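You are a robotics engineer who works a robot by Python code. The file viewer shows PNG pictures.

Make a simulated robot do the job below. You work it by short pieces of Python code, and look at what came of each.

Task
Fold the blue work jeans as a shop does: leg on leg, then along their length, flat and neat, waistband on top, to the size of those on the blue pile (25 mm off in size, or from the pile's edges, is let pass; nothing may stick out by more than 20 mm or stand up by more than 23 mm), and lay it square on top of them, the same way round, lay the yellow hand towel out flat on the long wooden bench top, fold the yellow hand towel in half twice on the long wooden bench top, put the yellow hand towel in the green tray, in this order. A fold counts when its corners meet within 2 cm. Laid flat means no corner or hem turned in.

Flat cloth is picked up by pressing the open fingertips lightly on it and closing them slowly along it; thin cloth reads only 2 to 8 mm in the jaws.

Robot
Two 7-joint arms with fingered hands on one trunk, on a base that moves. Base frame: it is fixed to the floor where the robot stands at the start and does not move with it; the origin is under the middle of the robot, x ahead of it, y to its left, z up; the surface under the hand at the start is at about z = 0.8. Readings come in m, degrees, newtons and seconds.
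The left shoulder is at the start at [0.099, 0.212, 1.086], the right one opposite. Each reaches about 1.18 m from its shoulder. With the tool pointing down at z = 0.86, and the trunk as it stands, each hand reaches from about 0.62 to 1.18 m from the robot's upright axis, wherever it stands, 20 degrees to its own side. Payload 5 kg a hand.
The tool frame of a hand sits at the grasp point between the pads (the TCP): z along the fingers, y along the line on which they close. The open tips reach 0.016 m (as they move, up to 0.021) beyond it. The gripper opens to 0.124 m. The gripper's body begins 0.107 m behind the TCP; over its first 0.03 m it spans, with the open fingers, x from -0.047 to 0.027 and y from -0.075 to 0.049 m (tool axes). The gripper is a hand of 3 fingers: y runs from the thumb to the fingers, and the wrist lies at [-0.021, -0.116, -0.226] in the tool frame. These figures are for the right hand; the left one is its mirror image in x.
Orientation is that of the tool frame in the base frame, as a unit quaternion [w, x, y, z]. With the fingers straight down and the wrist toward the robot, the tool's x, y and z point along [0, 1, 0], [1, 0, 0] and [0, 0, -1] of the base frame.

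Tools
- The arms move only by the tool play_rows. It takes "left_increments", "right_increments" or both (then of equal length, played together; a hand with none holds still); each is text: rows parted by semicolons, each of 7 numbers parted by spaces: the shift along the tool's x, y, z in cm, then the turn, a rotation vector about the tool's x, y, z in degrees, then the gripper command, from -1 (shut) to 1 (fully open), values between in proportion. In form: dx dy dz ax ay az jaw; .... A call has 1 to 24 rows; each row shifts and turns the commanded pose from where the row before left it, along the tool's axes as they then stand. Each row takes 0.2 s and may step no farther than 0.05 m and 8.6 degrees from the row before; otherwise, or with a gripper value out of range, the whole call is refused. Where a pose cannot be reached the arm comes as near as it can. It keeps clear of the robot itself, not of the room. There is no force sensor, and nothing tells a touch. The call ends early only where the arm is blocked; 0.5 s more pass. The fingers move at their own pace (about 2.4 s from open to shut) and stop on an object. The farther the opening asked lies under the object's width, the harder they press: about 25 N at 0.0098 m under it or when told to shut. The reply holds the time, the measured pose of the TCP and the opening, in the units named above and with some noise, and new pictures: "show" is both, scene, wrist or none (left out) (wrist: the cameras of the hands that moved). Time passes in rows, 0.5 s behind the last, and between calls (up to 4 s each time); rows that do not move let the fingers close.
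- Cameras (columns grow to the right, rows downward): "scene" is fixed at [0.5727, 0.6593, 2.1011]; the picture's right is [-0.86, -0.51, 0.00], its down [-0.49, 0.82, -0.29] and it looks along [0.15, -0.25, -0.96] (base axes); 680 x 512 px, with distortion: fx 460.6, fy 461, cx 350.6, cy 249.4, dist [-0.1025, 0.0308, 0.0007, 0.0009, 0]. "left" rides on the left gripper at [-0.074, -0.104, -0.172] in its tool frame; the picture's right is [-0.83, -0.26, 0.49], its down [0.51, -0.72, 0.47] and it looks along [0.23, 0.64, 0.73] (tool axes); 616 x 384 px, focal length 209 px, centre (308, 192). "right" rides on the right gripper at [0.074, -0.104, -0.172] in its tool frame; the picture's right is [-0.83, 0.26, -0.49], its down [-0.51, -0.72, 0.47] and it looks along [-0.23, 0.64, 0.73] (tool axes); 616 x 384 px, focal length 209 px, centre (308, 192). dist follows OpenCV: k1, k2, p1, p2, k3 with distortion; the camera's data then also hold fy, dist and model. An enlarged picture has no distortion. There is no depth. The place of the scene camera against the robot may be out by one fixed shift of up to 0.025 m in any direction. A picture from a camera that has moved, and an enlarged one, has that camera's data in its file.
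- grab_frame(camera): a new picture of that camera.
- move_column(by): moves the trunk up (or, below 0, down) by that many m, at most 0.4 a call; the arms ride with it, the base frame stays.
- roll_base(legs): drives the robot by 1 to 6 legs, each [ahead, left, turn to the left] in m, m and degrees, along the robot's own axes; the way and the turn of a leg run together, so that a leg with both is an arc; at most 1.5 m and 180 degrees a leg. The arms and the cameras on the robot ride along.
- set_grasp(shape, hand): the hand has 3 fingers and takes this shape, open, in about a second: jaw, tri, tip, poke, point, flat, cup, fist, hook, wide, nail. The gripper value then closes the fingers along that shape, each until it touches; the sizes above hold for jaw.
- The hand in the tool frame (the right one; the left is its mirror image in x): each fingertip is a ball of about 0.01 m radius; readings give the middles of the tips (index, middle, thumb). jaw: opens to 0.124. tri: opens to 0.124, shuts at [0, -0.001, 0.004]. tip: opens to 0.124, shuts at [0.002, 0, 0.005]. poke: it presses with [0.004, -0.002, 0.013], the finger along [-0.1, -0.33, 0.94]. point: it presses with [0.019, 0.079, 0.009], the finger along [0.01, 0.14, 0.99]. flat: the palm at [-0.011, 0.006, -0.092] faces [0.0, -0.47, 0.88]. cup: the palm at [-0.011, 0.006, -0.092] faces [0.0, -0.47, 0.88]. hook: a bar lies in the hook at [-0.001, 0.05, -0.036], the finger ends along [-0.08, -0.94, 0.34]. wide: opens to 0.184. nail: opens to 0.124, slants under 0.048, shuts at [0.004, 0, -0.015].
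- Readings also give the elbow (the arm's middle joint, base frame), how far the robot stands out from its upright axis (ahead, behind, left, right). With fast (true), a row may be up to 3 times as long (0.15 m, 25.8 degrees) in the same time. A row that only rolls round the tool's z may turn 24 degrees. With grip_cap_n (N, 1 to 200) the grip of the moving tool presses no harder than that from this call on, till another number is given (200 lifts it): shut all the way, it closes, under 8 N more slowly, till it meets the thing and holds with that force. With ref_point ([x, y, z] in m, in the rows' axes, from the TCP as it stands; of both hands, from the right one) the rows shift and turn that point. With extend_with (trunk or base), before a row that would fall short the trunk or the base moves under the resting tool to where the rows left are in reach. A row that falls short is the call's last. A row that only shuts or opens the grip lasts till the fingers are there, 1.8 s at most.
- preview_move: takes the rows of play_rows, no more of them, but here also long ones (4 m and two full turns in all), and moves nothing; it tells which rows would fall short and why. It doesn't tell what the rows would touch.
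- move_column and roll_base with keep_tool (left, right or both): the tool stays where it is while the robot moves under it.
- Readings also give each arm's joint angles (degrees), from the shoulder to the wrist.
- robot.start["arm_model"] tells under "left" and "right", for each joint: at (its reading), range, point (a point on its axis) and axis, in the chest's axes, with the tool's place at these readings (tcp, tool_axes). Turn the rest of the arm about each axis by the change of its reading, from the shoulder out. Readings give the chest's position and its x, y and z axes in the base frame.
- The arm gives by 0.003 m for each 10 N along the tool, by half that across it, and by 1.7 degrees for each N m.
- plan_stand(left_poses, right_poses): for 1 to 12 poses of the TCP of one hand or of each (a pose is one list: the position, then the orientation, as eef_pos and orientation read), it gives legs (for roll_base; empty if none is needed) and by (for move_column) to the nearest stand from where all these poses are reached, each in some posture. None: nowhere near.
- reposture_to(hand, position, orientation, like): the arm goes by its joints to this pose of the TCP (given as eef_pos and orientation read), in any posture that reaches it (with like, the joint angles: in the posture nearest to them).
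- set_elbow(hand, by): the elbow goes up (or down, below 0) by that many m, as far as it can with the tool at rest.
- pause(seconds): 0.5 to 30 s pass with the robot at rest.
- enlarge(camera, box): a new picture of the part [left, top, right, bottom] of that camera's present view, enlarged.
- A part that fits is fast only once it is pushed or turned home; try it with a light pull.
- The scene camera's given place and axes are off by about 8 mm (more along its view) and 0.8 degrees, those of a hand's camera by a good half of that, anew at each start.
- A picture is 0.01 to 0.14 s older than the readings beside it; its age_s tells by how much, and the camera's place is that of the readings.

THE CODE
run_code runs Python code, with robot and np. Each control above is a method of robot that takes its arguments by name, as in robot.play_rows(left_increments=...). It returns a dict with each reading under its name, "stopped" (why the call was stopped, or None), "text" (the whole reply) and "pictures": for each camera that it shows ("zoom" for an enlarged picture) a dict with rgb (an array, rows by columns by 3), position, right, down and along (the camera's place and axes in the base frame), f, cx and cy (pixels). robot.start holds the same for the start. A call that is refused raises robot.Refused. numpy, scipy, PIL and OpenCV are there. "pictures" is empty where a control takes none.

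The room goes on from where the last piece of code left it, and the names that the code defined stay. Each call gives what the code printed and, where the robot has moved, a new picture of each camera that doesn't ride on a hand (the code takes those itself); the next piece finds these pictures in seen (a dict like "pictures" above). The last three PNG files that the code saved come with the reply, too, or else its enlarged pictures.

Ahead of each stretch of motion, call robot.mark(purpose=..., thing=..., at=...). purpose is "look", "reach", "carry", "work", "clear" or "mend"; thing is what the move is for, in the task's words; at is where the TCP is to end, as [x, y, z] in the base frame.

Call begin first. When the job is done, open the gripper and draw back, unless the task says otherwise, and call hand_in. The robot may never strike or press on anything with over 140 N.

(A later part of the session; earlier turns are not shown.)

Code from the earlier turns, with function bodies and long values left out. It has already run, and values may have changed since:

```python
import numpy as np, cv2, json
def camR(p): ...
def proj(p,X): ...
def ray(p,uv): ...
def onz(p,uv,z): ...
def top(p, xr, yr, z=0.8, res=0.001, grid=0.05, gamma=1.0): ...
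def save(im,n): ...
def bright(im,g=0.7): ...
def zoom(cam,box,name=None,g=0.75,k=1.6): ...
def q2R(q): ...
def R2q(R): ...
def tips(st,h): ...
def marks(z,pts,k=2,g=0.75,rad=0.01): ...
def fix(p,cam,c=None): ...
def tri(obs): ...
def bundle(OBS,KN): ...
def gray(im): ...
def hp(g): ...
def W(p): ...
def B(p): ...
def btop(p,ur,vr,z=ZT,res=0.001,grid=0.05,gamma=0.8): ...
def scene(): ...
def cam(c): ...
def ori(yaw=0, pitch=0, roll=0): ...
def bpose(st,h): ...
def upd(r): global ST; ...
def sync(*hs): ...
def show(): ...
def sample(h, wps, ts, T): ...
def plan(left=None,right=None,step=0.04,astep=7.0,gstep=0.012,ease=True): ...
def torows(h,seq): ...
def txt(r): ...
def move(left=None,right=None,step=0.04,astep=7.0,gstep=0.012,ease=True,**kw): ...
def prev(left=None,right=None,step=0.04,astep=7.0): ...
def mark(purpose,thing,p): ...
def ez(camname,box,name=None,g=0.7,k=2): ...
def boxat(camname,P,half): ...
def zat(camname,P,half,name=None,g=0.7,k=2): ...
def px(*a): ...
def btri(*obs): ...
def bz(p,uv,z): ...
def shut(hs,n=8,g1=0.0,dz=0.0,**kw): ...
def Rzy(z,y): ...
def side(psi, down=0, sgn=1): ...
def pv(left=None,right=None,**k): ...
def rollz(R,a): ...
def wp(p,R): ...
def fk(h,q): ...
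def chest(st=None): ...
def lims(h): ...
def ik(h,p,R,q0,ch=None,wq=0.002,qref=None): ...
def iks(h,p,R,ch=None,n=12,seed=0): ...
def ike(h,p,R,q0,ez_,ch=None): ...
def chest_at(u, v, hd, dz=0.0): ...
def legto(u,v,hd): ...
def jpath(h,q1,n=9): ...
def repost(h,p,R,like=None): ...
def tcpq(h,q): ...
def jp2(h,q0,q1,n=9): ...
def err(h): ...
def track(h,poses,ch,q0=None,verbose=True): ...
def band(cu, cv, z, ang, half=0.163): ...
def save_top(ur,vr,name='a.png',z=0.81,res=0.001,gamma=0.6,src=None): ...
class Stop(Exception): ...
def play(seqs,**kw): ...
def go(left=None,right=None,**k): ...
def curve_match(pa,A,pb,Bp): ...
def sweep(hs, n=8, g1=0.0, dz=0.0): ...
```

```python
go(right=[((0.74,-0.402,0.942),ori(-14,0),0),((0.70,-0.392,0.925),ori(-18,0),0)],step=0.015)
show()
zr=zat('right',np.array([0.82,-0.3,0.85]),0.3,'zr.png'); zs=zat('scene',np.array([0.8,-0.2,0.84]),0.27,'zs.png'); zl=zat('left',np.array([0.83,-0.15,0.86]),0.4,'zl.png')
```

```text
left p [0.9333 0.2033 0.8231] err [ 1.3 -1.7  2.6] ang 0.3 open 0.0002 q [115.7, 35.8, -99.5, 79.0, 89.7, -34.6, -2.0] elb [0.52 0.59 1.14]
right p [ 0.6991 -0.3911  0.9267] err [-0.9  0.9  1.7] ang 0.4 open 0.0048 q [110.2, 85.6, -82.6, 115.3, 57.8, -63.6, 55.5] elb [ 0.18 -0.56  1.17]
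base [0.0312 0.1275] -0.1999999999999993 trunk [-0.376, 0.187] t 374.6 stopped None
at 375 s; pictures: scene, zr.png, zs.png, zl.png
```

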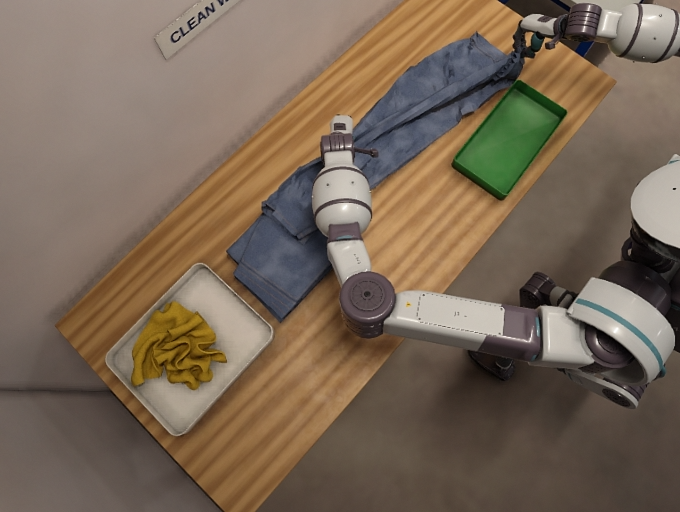

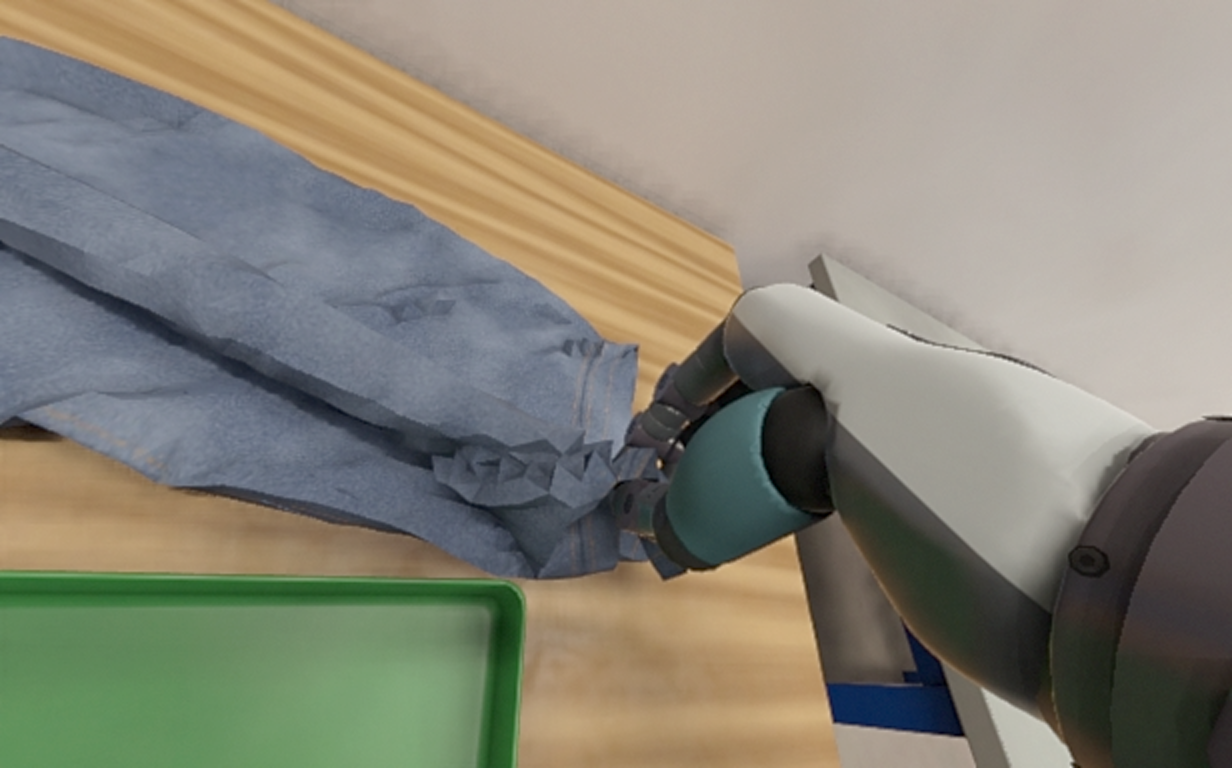

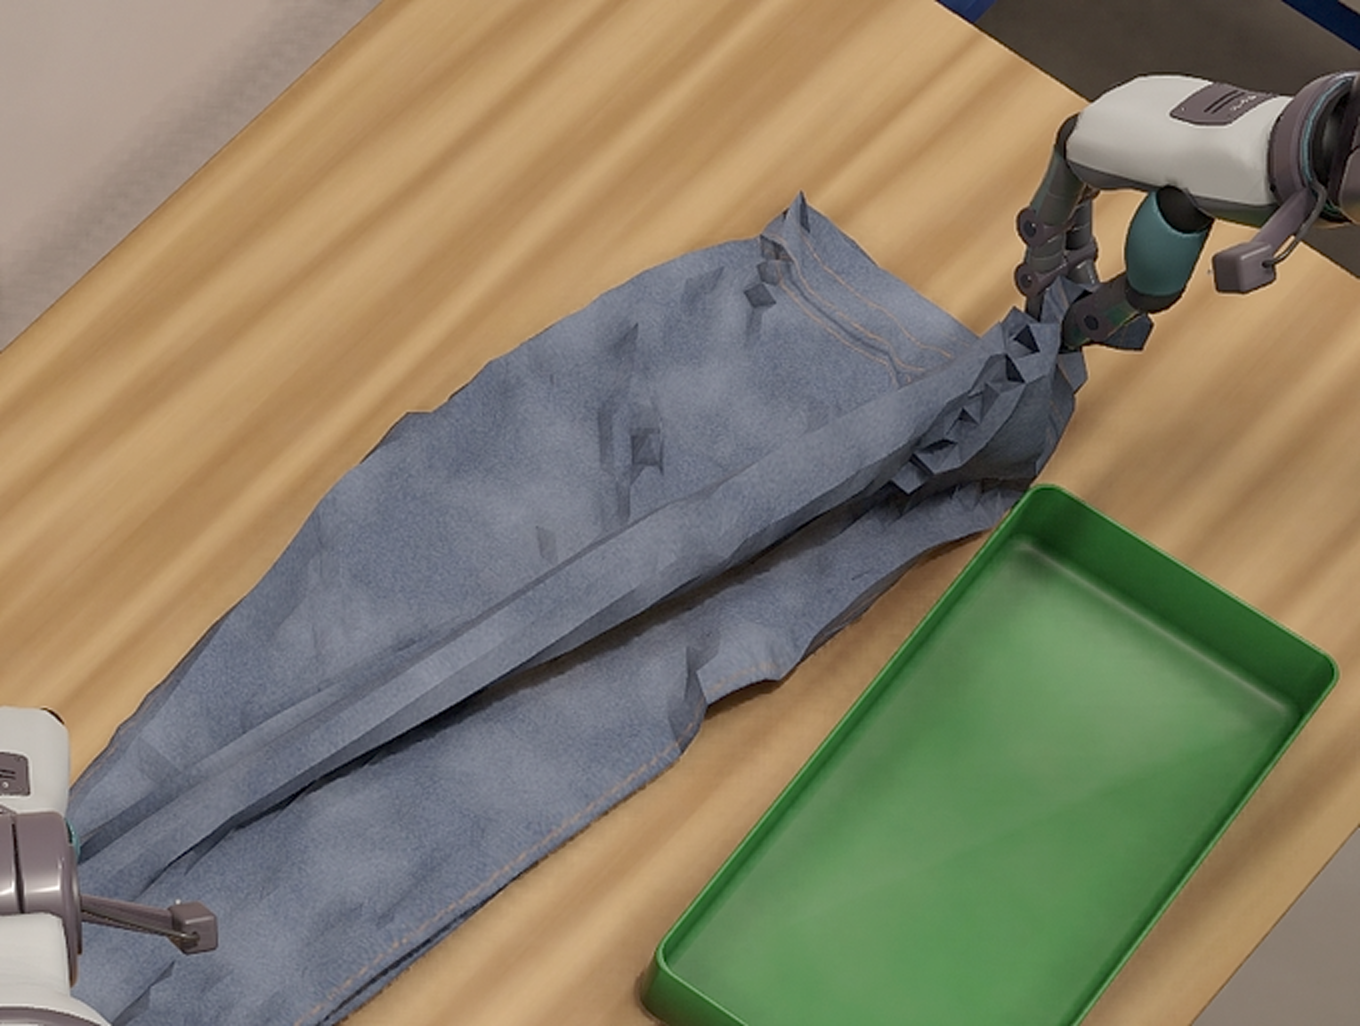

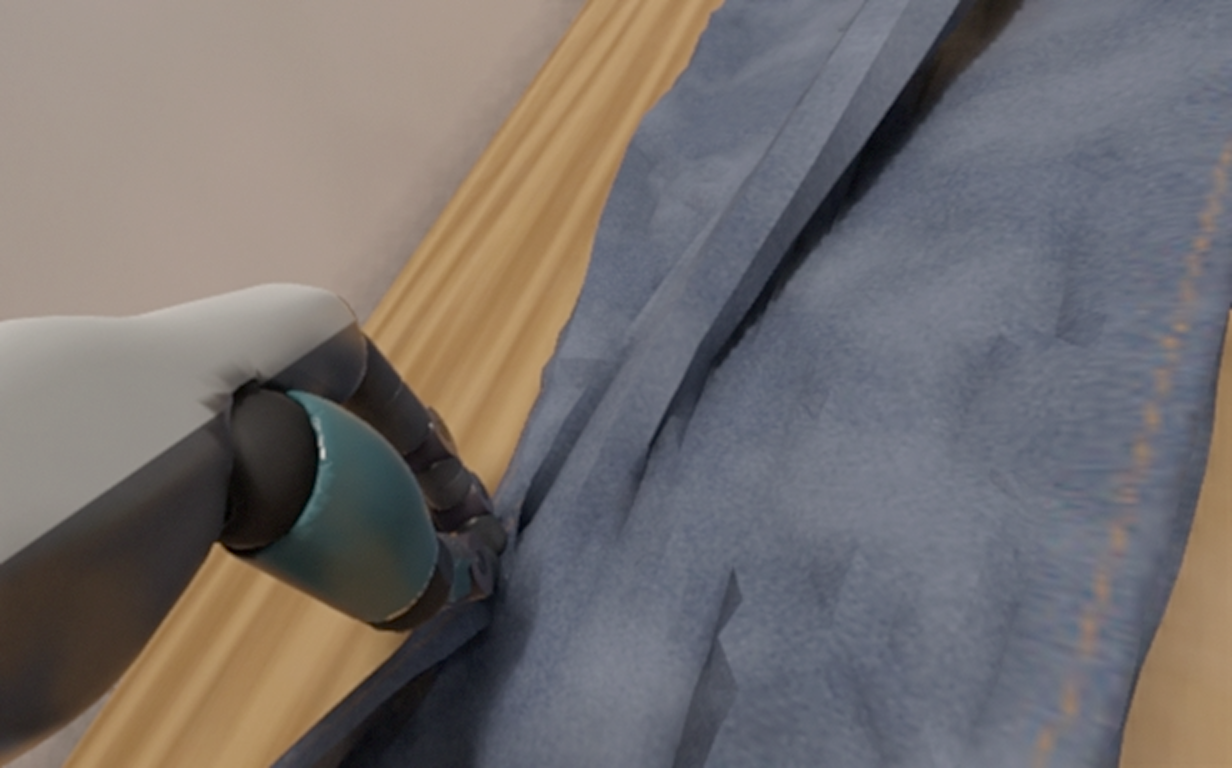

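```python
Lw=[((0.937,0.20,0.86),ori(-48,5),0.01),((0.97,0.10,0.885),ori(-70,5),0.03),((0.975,0.03,0.875),ori(-85,5),0.04)]
print(pv(left=Lw)); track('left',[(np.array(p),R) for p,R,_ in Lw],chest())
mark('reach','blue work jeans: outer seam of the top hip',(0.975,0.03,0.875))
go(left=Lw)
show()
zl=zat('left',np.array([0.83,-0.15,0.85]),0.25,'zl.png'); zs=zat('scene',np.array([0.8,-0.2,0.84]),0.27,'zs.png')
```

```text
8 rows: every row is in reach
   left [0.94 0.2  0.86] [110.  36. -85.  78.  86. -45.  -8.] e 0.000 m 58 elb [0.51 0.59 1.1 ]
   left [0.97 0.1  0.88] [106.  19. -70.  57.  96. -61. -41.] e 0.000 m 42 elb [0.56 0.46 1.08]
   left [0.98 0.03 0.88] [107.   5. -65.  37.  99. -71. -62.] e 0.000 m 28 elb [0.58 0.35 1.08]
left p [0.9777 0.0284 0.8749] err [ 2.7 -1.6 -0.1] ang 0.4 open 0.0398 q [112.8, 6.5, -82.2, 36.4, 116.9, -65.4, -64.2] elb [0.59 0.35 1.12]
right p [ 0.6994 -0.3914  0.9265] err [-0.6  0.6  1.5] ang 0.3 open 0.0048 q [110.4, 85.6, -82.5, 115.3, 58.0, -63.9, 55.3] elb [ 0.18 -0.56  1.17]
base [0.0312 0.1274] -0.1999999999999993 trunk [-0.376, 0.187] t 377.0 stopped None
at 377 s; pictures: scene, zl.png, zs.png
```

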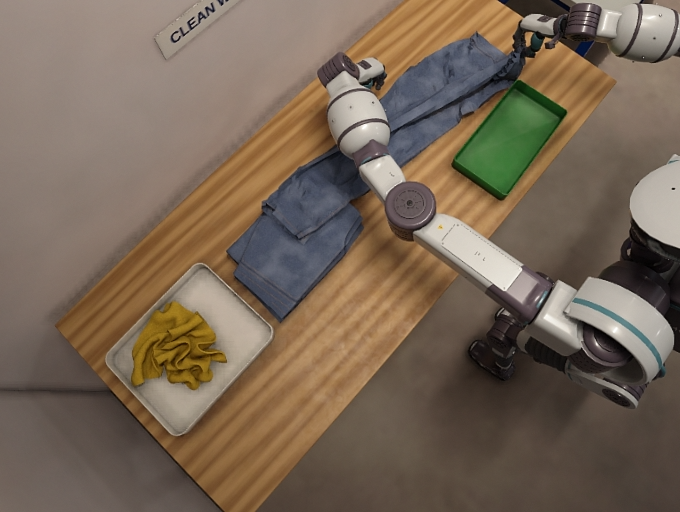

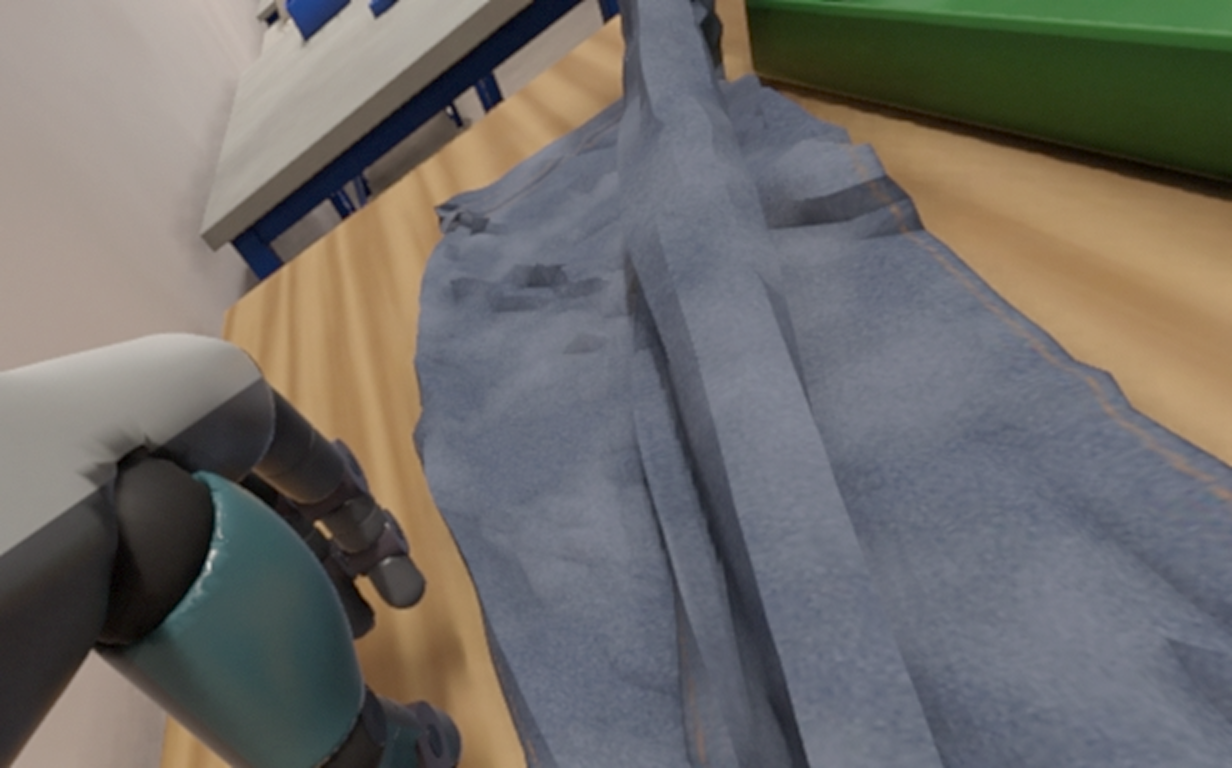

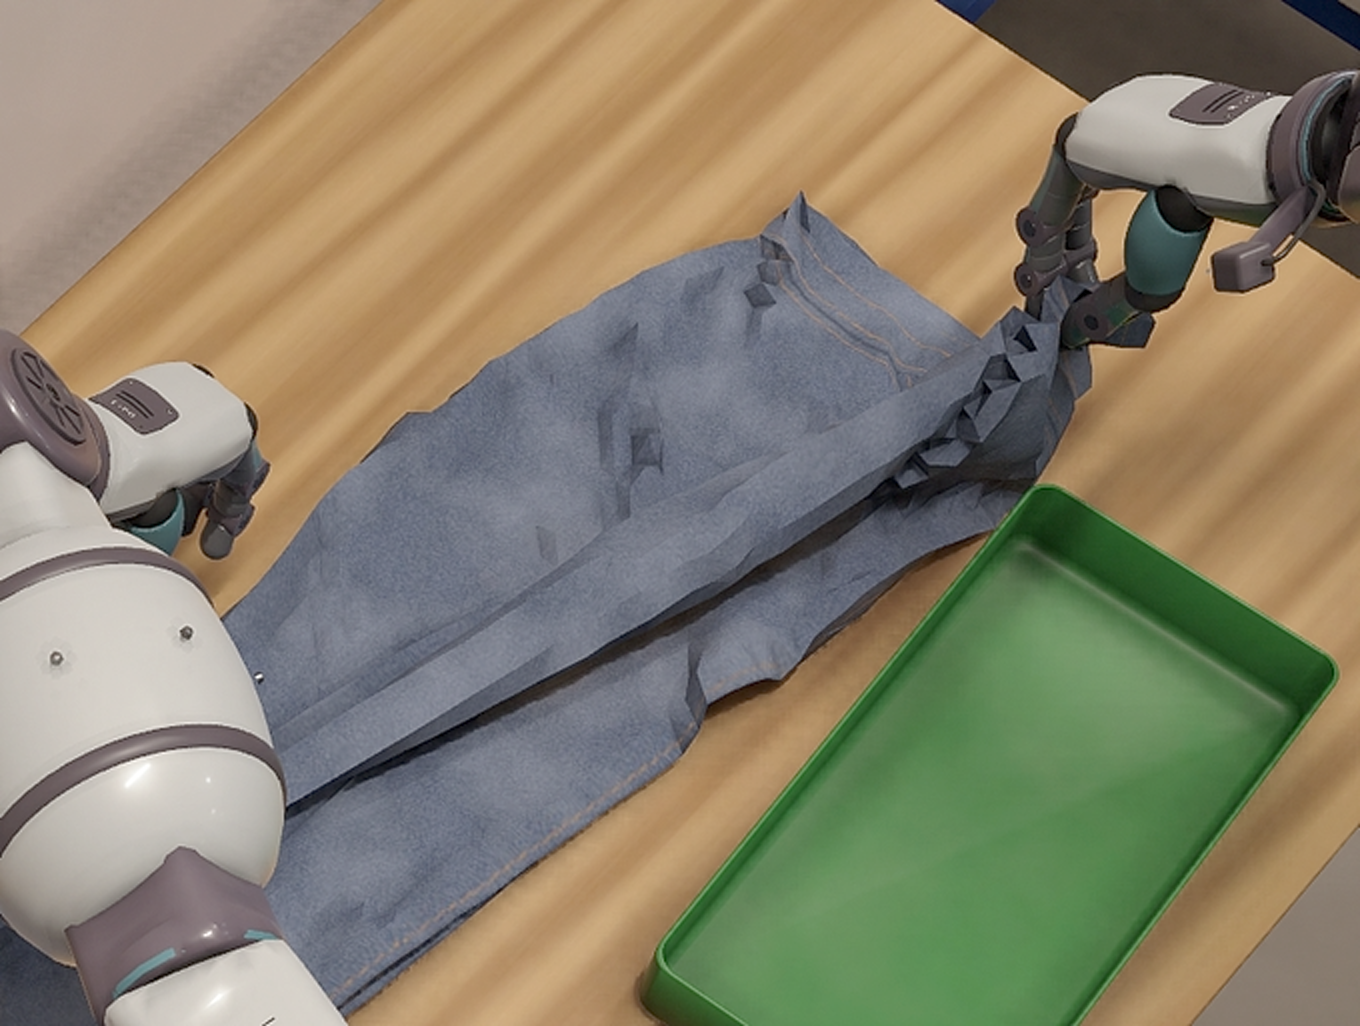

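```python
zl=zat('left',np.array([0.83,-0.12,0.83]),0.10,'zl.png',g=0.6); zs=zat('scene',np.array([0.83,-0.12,0.83]),0.13,'zs.png',g=0.6); zr=zat('right',np.array([0.83,-0.15,0.83]),0.15,'zr.png',g=0.6)
```

```text
at 377 s; pictures: zl.png, zs.png, zr.png
```

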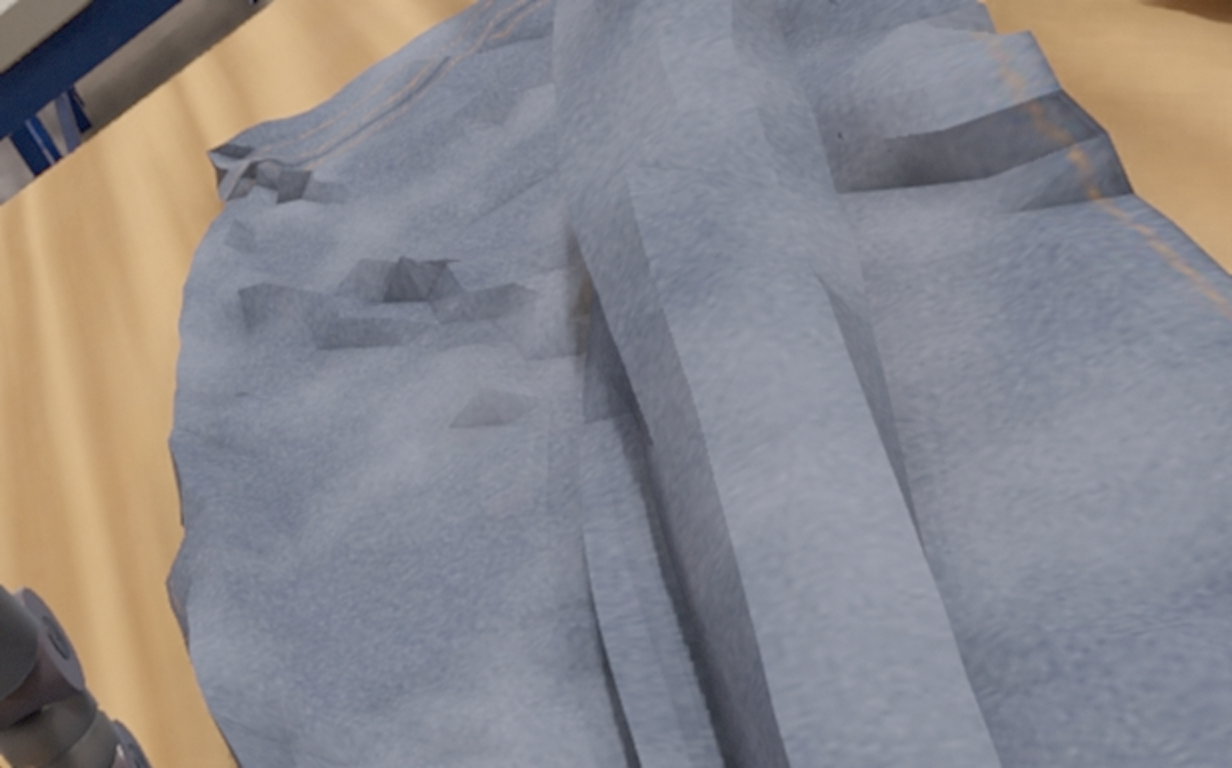

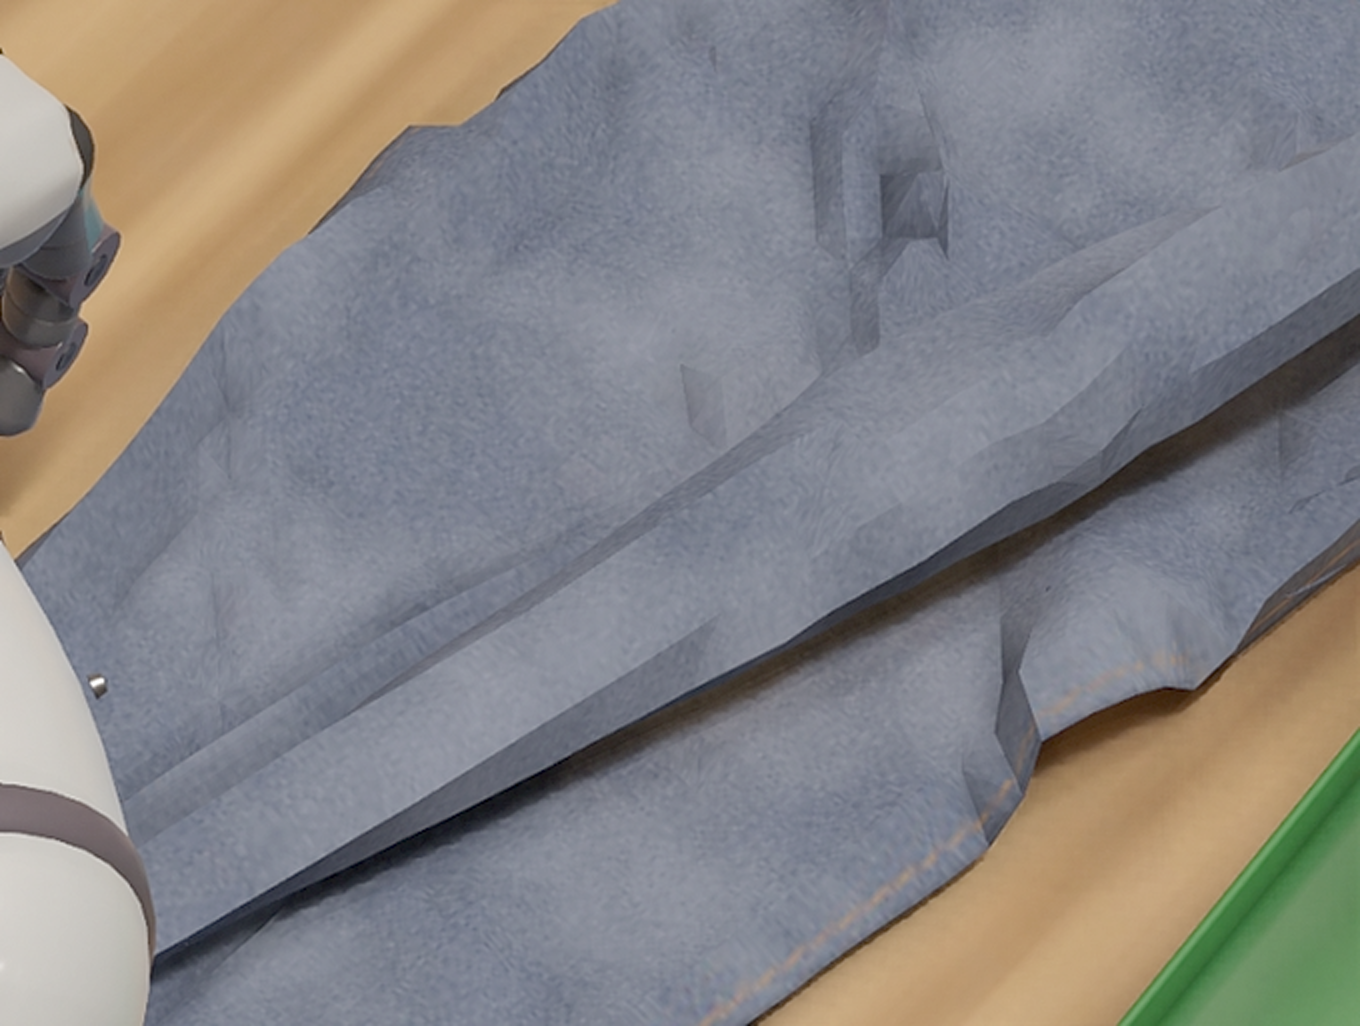

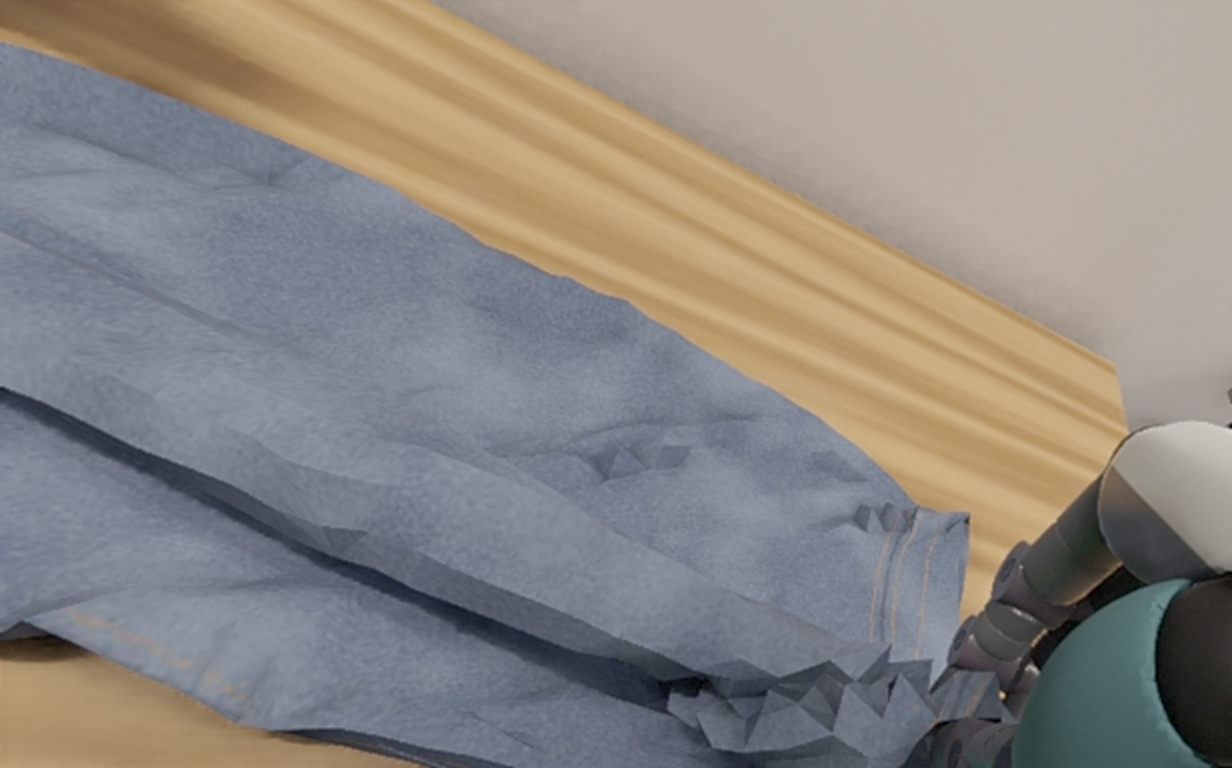

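```python
for p in [(640,760),(605,650),(585,530),(583,420),(578,300)]: print(p,bz(zl,p,0.818).round(3))
for p in [(720,760),(690,650),(655,530),(640,430)]: print('junction',p,bz(zl,p,0.82).round(3))
print(btri((zl,(455,425)),(zs,(682,365))))
print(btri((zl,(818,277)),(zs,(710,622))))
track('right',[(np.array((0.68,-0.385,0.922)),ori(-18,-8)),(np.array((0.66,-0.378,0.915)),ori(-18,-16))],chest())
track('left',[(np.array(p),R) for p,R in [((0.92,-0.03,0.90),ori(-60,2)),((0.84,-0.10,0.88),ori(-28,0)),((0.83,-0.10,0.822),ori(-28,0)),((0.90,-0.11,0.9),ori(-25,0)),((0.955,-0.12,0.83),ori(-20,0))]],chest())
print(lims('left'))
```

```text
(640, 760) [ 0.873 -0.018  0.818]
(605, 650) [ 0.867 -0.051  0.818]
(585, 530) [ 0.855 -0.091  0.818]
(583, 420) [ 0.839 -0.131  0.818]
(578, 300) [ 0.818 -0.182  0.818]
junction (720, 760) [ 0.86  -0.008  0.82 ]
junction (690, 650) [ 0.852 -0.038  0.82 ]
junction (655, 530) [ 0.842 -0.077  0.82 ]
junction (640, 430) [ 0.83  -0.113  0.82 ]
(array([ 0.8673, -0.172 ,  0.8108]), [array([-7., -2.]), array([1., 8.])])
(array([ 0.7973, -0.0809,  0.861 ]), [array([-6., -3.]), array([-1.,  5.])])
   right [ 0.68 -0.38  0.92] [105.  85. -75. 114.  66. -70.  51.] e 0.000 m 30 elb [ 0.19 -0.56  1.17]
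   right [ 0.66 -0.38  0.92] [102.  83. -72. 112.  72. -76.  48.] e 0.000 m 32 elb [ 0.2  -0.56  1.16]
   left [ 0.92 -0.03  0.9 ] [111.  14. -80.  67.  84. -54.  -9.] e 0.000 m 36 elb [0.58 0.42 1.1 ]
   left [ 0.84 -0.1   0.88] [108.  10. -81.  83.  49. -69.  48.] e 0.000 m 32 elb [0.58 0.38 1.08]
   left [ 0.83 -0.1   0.82] [103.  10. -82.  83.  45. -66.  49.] e 0.000 m 32 elb [0.57 0.38 1.04]
   left [ 0.9  -0.11  0.9 ] [110.   5. -79.  71.  51. -67.  44.] e 0.000 m 27 elb [0.58 0.34 1.09]
   left [ 0.96 -0.12  0.83] [107.  -2. -80.  55.  48. -61.  42.] e 0.000 m 21 elb [0.58 0.28 1.07]
[[ -66.  170.]
 [ -23.  147.]
 [-147.  147.]
 [   2.  144.]
 [-164.  164.]
 [-115.  115.]
 [-172.  172.]]
at 377 s; pictures: none, as the robot has not moved
```

```python
mark('reach','blue work jeans: outer seam of the top hip',(0.84,-0.10,0.822))
go(left=[((0.92,-0.03,0.90),ori(-58,2),0.035),((0.845,-0.095,0.885),ori(-24,0),0.028)],right=[((0.68,-0.387,0.92),ori(-18,-8),0),((0.655,-0.38,0.905),ori(-18,-16),0)],step=0.03)
show()
zl=zat('left',np.array([0.83,-0.10,0.83]),0.10,'zl.png',g=0.6); zs=zat('scene',np.array([0.8,-0.2,0.84]),0.27,'zs.png'); zr=zat('right',np.array([0.83,-0.12,0.83]),0.15,'zr.png',g=0.6)
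```

```text
left p [ 0.8471 -0.096   0.8861] err [ 2.1 -1.   1.1] ang 0.5 open 0.0271 q [130.8, 6.8, -112.2, 82.8, 66.6, -49.8, 67.0] elb [0.59 0.36 1.25]
right p [ 0.6552 -0.3802  0.9052] err [ 0.2 -0.2  0.2] ang 0.4 open 0.0048 q [111.8, 84.1, -83.6, 112.3, 72.0, -73.3, 48.7] elb [ 0.2  -0.56  1.17]
base [0.0312 0.1275] -0.1999999999999993 trunk [-0.376, 0.187] t 379.6 stopped None
at 380 s; pictures: scene, zl.png, zs.png, zr.png
```

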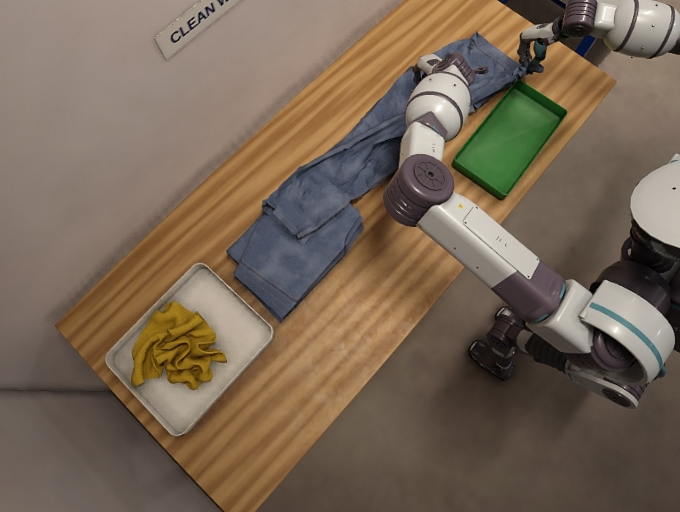

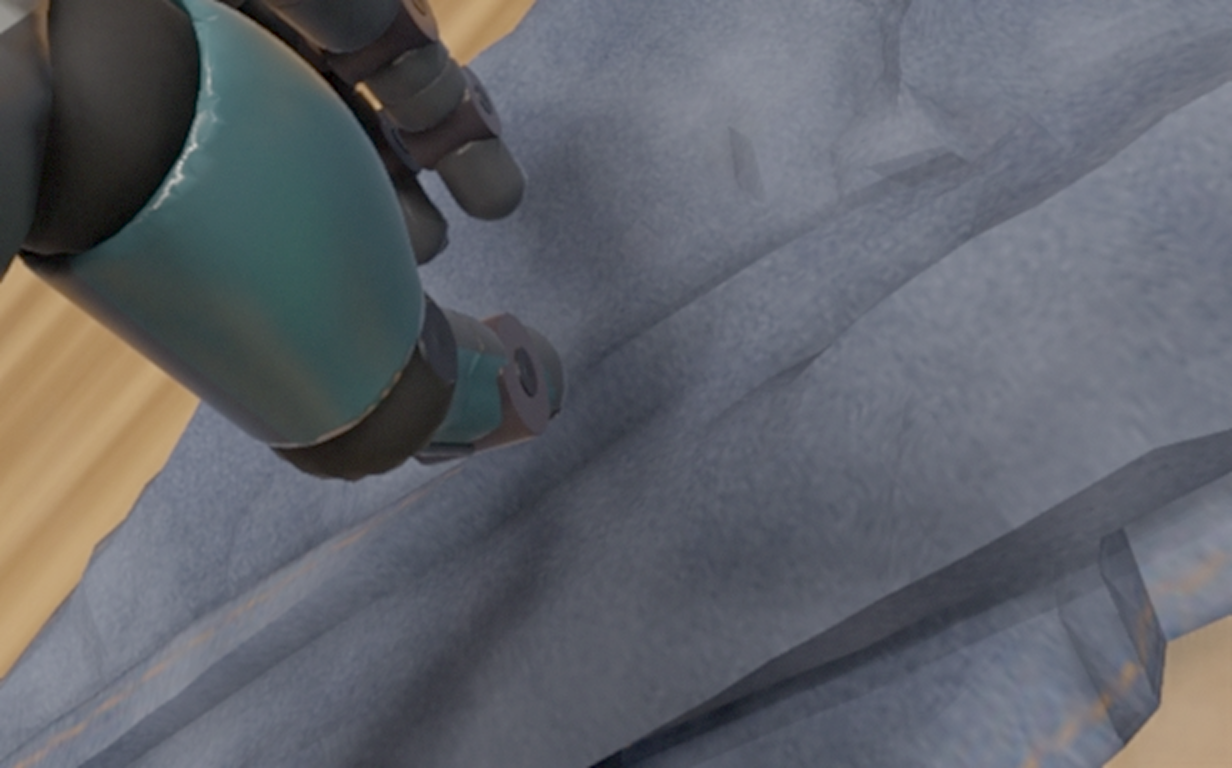

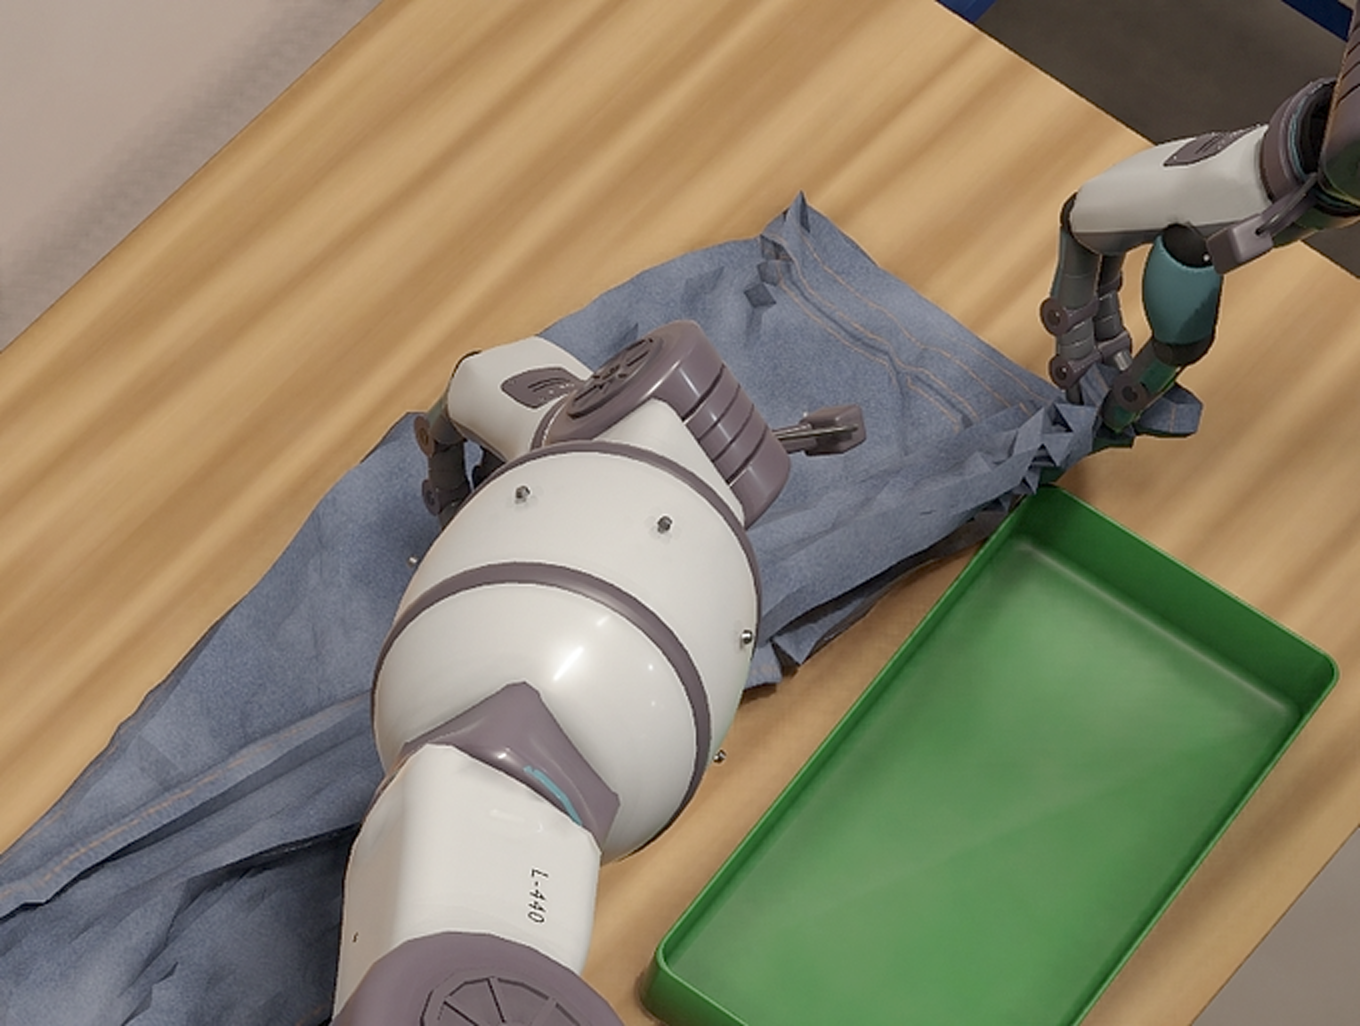

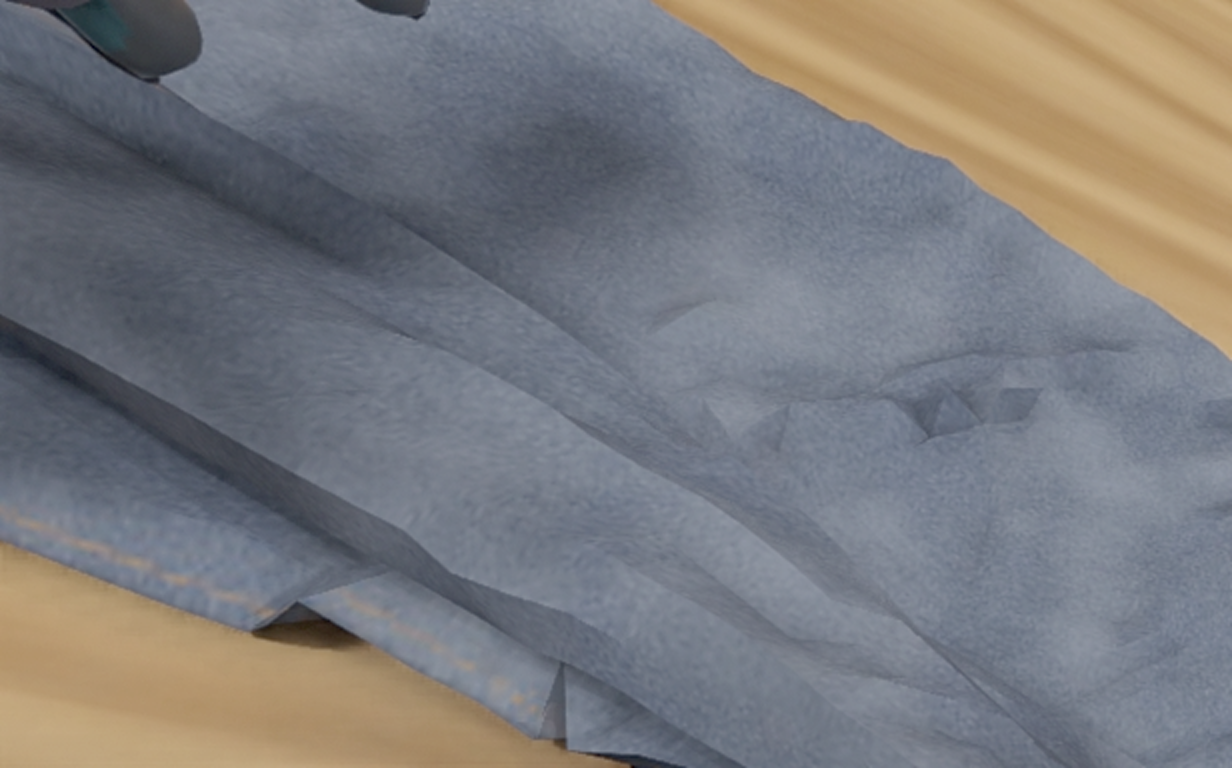

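```python
for p in [(100,690),(300,555),(460,462),(600,355),(750,262),(880,180),(1020,128)]: print(p,bz(zl,p,0.82).round(3))
for p in [(160,85),(380,208),(500,288),(640,390)]: print('R',p,bz(zr,p,0.82).round(3))
E=curve_match(zr,[(160,85),(270,145),(380,208),(500,288)],zl,[(100,690),(300,555),(460,462),(600,355),(750,262),(880,180)])
```

```text
(100, 690) [0.905 0.082 0.82 ]
(300, 555) [0.88  0.003 0.82 ]
(460, 462) [ 0.858 -0.052  0.82 ]
(600, 355) [ 0.846 -0.102  0.82 ]
(750, 262) [ 0.829 -0.148  0.82 ]
(880, 180) [ 0.816 -0.186  0.82 ]
(1020, 128) [ 0.797 -0.215  0.82 ]
R (160, 85) [ 0.856 -0.047  0.82 ]
R (380, 208) [ 0.843 -0.099  0.82 ]
R (500, 288) [ 0.831 -0.132  0.82 ]
R (640, 390) [ 0.813 -0.173  0.82 ]
(160, 85) [1.204 0.32  0.388] miss 0.0002
(270, 145) [ 0.882 -0.042  0.78 ] miss 0.0000
(380, 208) [ 0.879 -0.068  0.773] miss 0.0000
(500, 288) [ 0.926 -0.059  0.687] miss 0.0001
at 380 s; pictures: none, as the robot has not moved
```

```python
go(left=[((0.836,-0.081,0.85),ori(-19,0),0.036),((0.8345,-0.080,0.8195),ori(-19,0),0.036)],step=0.02)
show()
zr=zat('right',np.array([0.84,-0.085,0.83]),0.07,'zr.png',g=0.6); zl=zat('left',np.array([0.84,-0.085,0.83]),0.07,'zl.png',g=0.6)
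```

```text
left p [ 0.8348 -0.0816  0.8254] err [ 0.3 -1.6  5.9] ang 0.4 open 0.0349 q [127.5, 6.7, -114.9, 84.0, 60.4, -51.0, 76.3] elb [0.59 0.36 1.22]
right p [ 0.6532 -0.3791  0.9068] err [-1.8  0.9  1.8] ang 0.5 open 0.0048 q [111.9, 84.1, -83.5, 112.3, 72.1, -73.4, 48.7] elb [ 0.2  -0.56  1.17]
base [0.0311 0.1275] -0.1999999999999993 trunk [-0.376, 0.187] t 381.1 stopped None
at 381 s; pictures: scene, zr.png, zl.png
```

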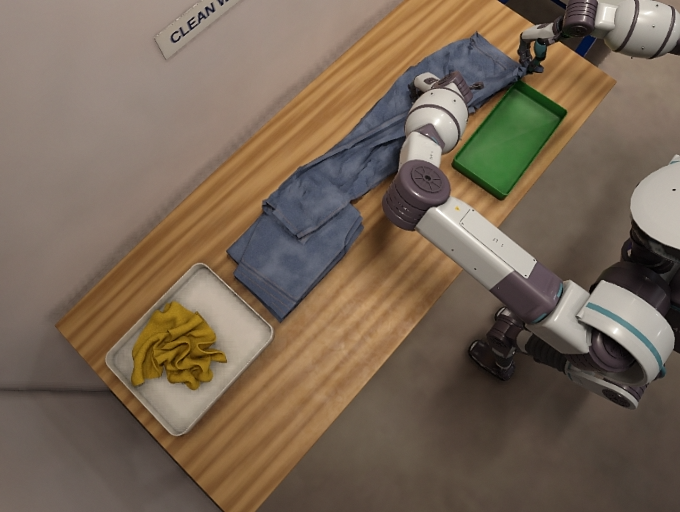

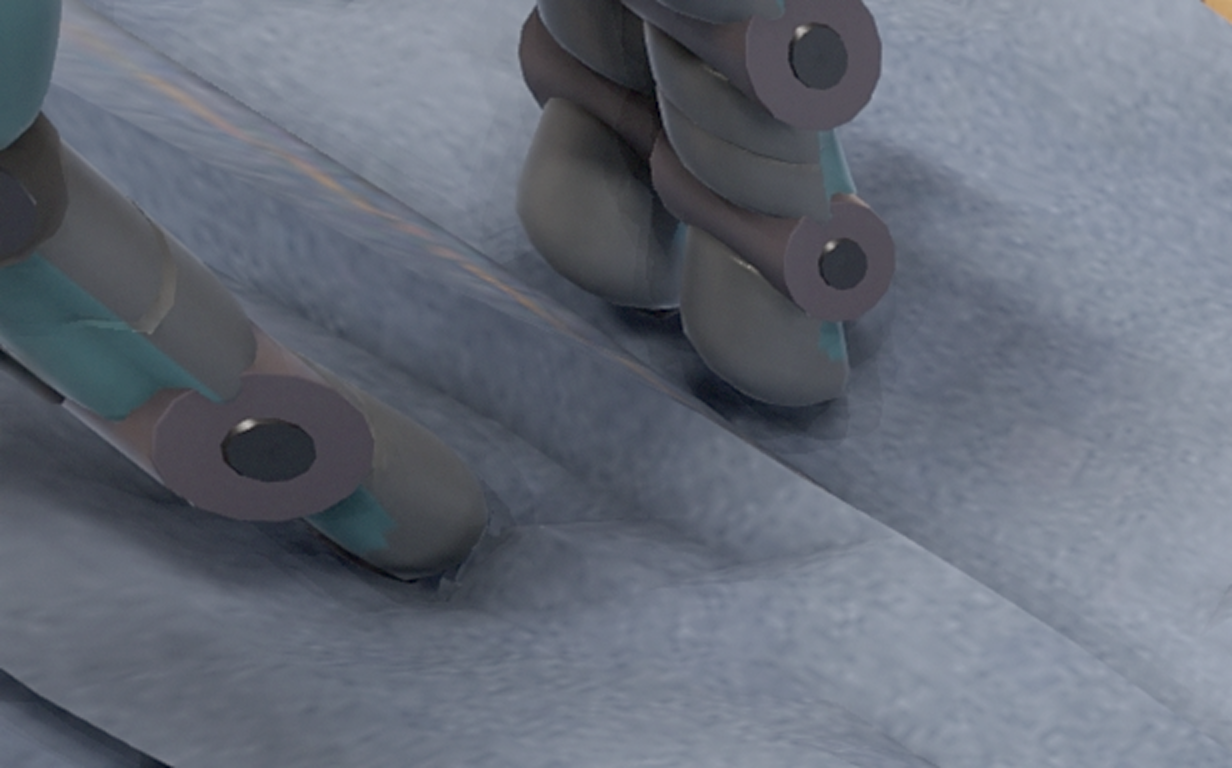

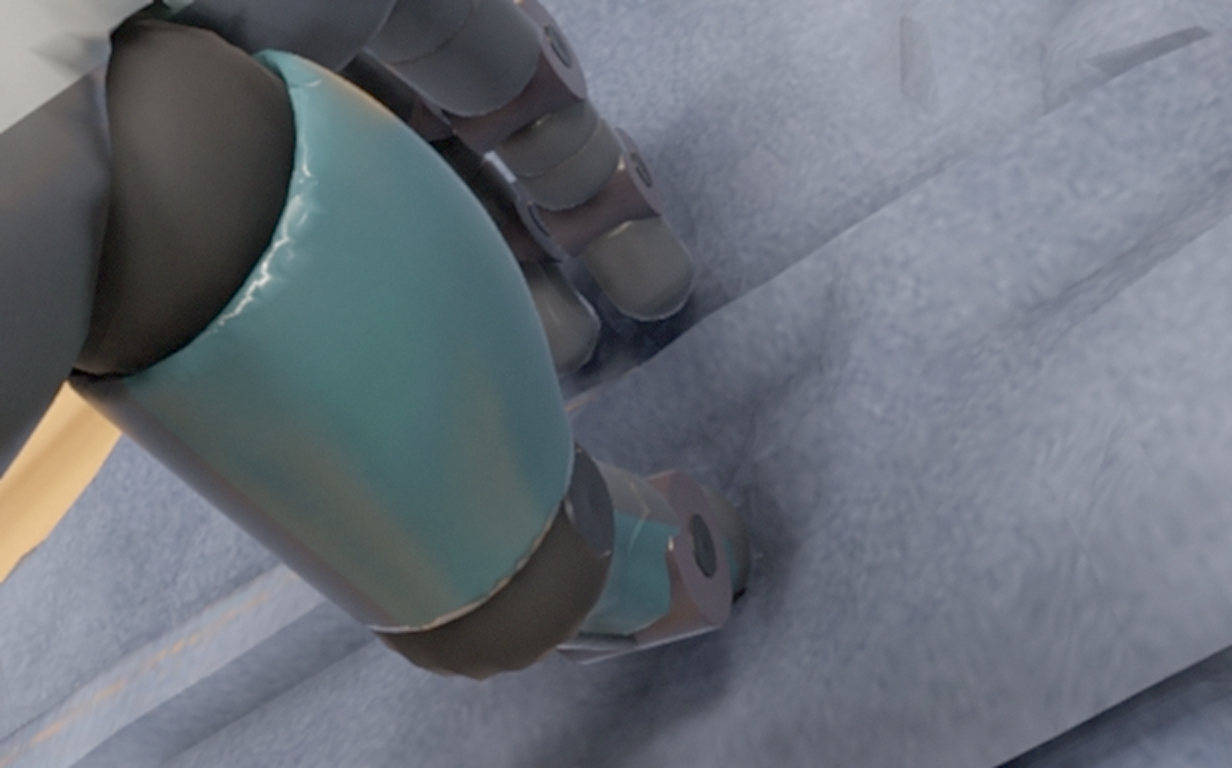

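```python
sweep({'left':0.6},7)
show()
zr=zat('right',np.array([0.84,-0.085,0.83]),0.07,'zr.png',g=0.6); zl=zat('left',np.array([0.84,-0.085,0.83]),0.09,'zl.png',g=0.6)
```

```text
left p [ 0.8464 -0.0842  0.8231] err [ 1.7 -0.7  3.6] ang 0.2 open 0.0033 q [127.0, 6.1, -114.7, 82.1, 60.6, -50.6, 75.2] elb [0.59 0.35 1.21]
right p [ 0.6547 -0.3788  0.9055] err [-0.3  1.2  0.5] ang 0.4 open 0.0048 q [111.9, 84.1, -83.5, 112.3, 72.1, -73.4, 48.7] elb [ 0.2  -0.56  1.17]
base [0.0312 0.1274] -0.1999999999999993 trunk [-0.376, 0.187] t 383.1 stopped None
at 384 s; pictures: scene, zr.png, zl.png
```

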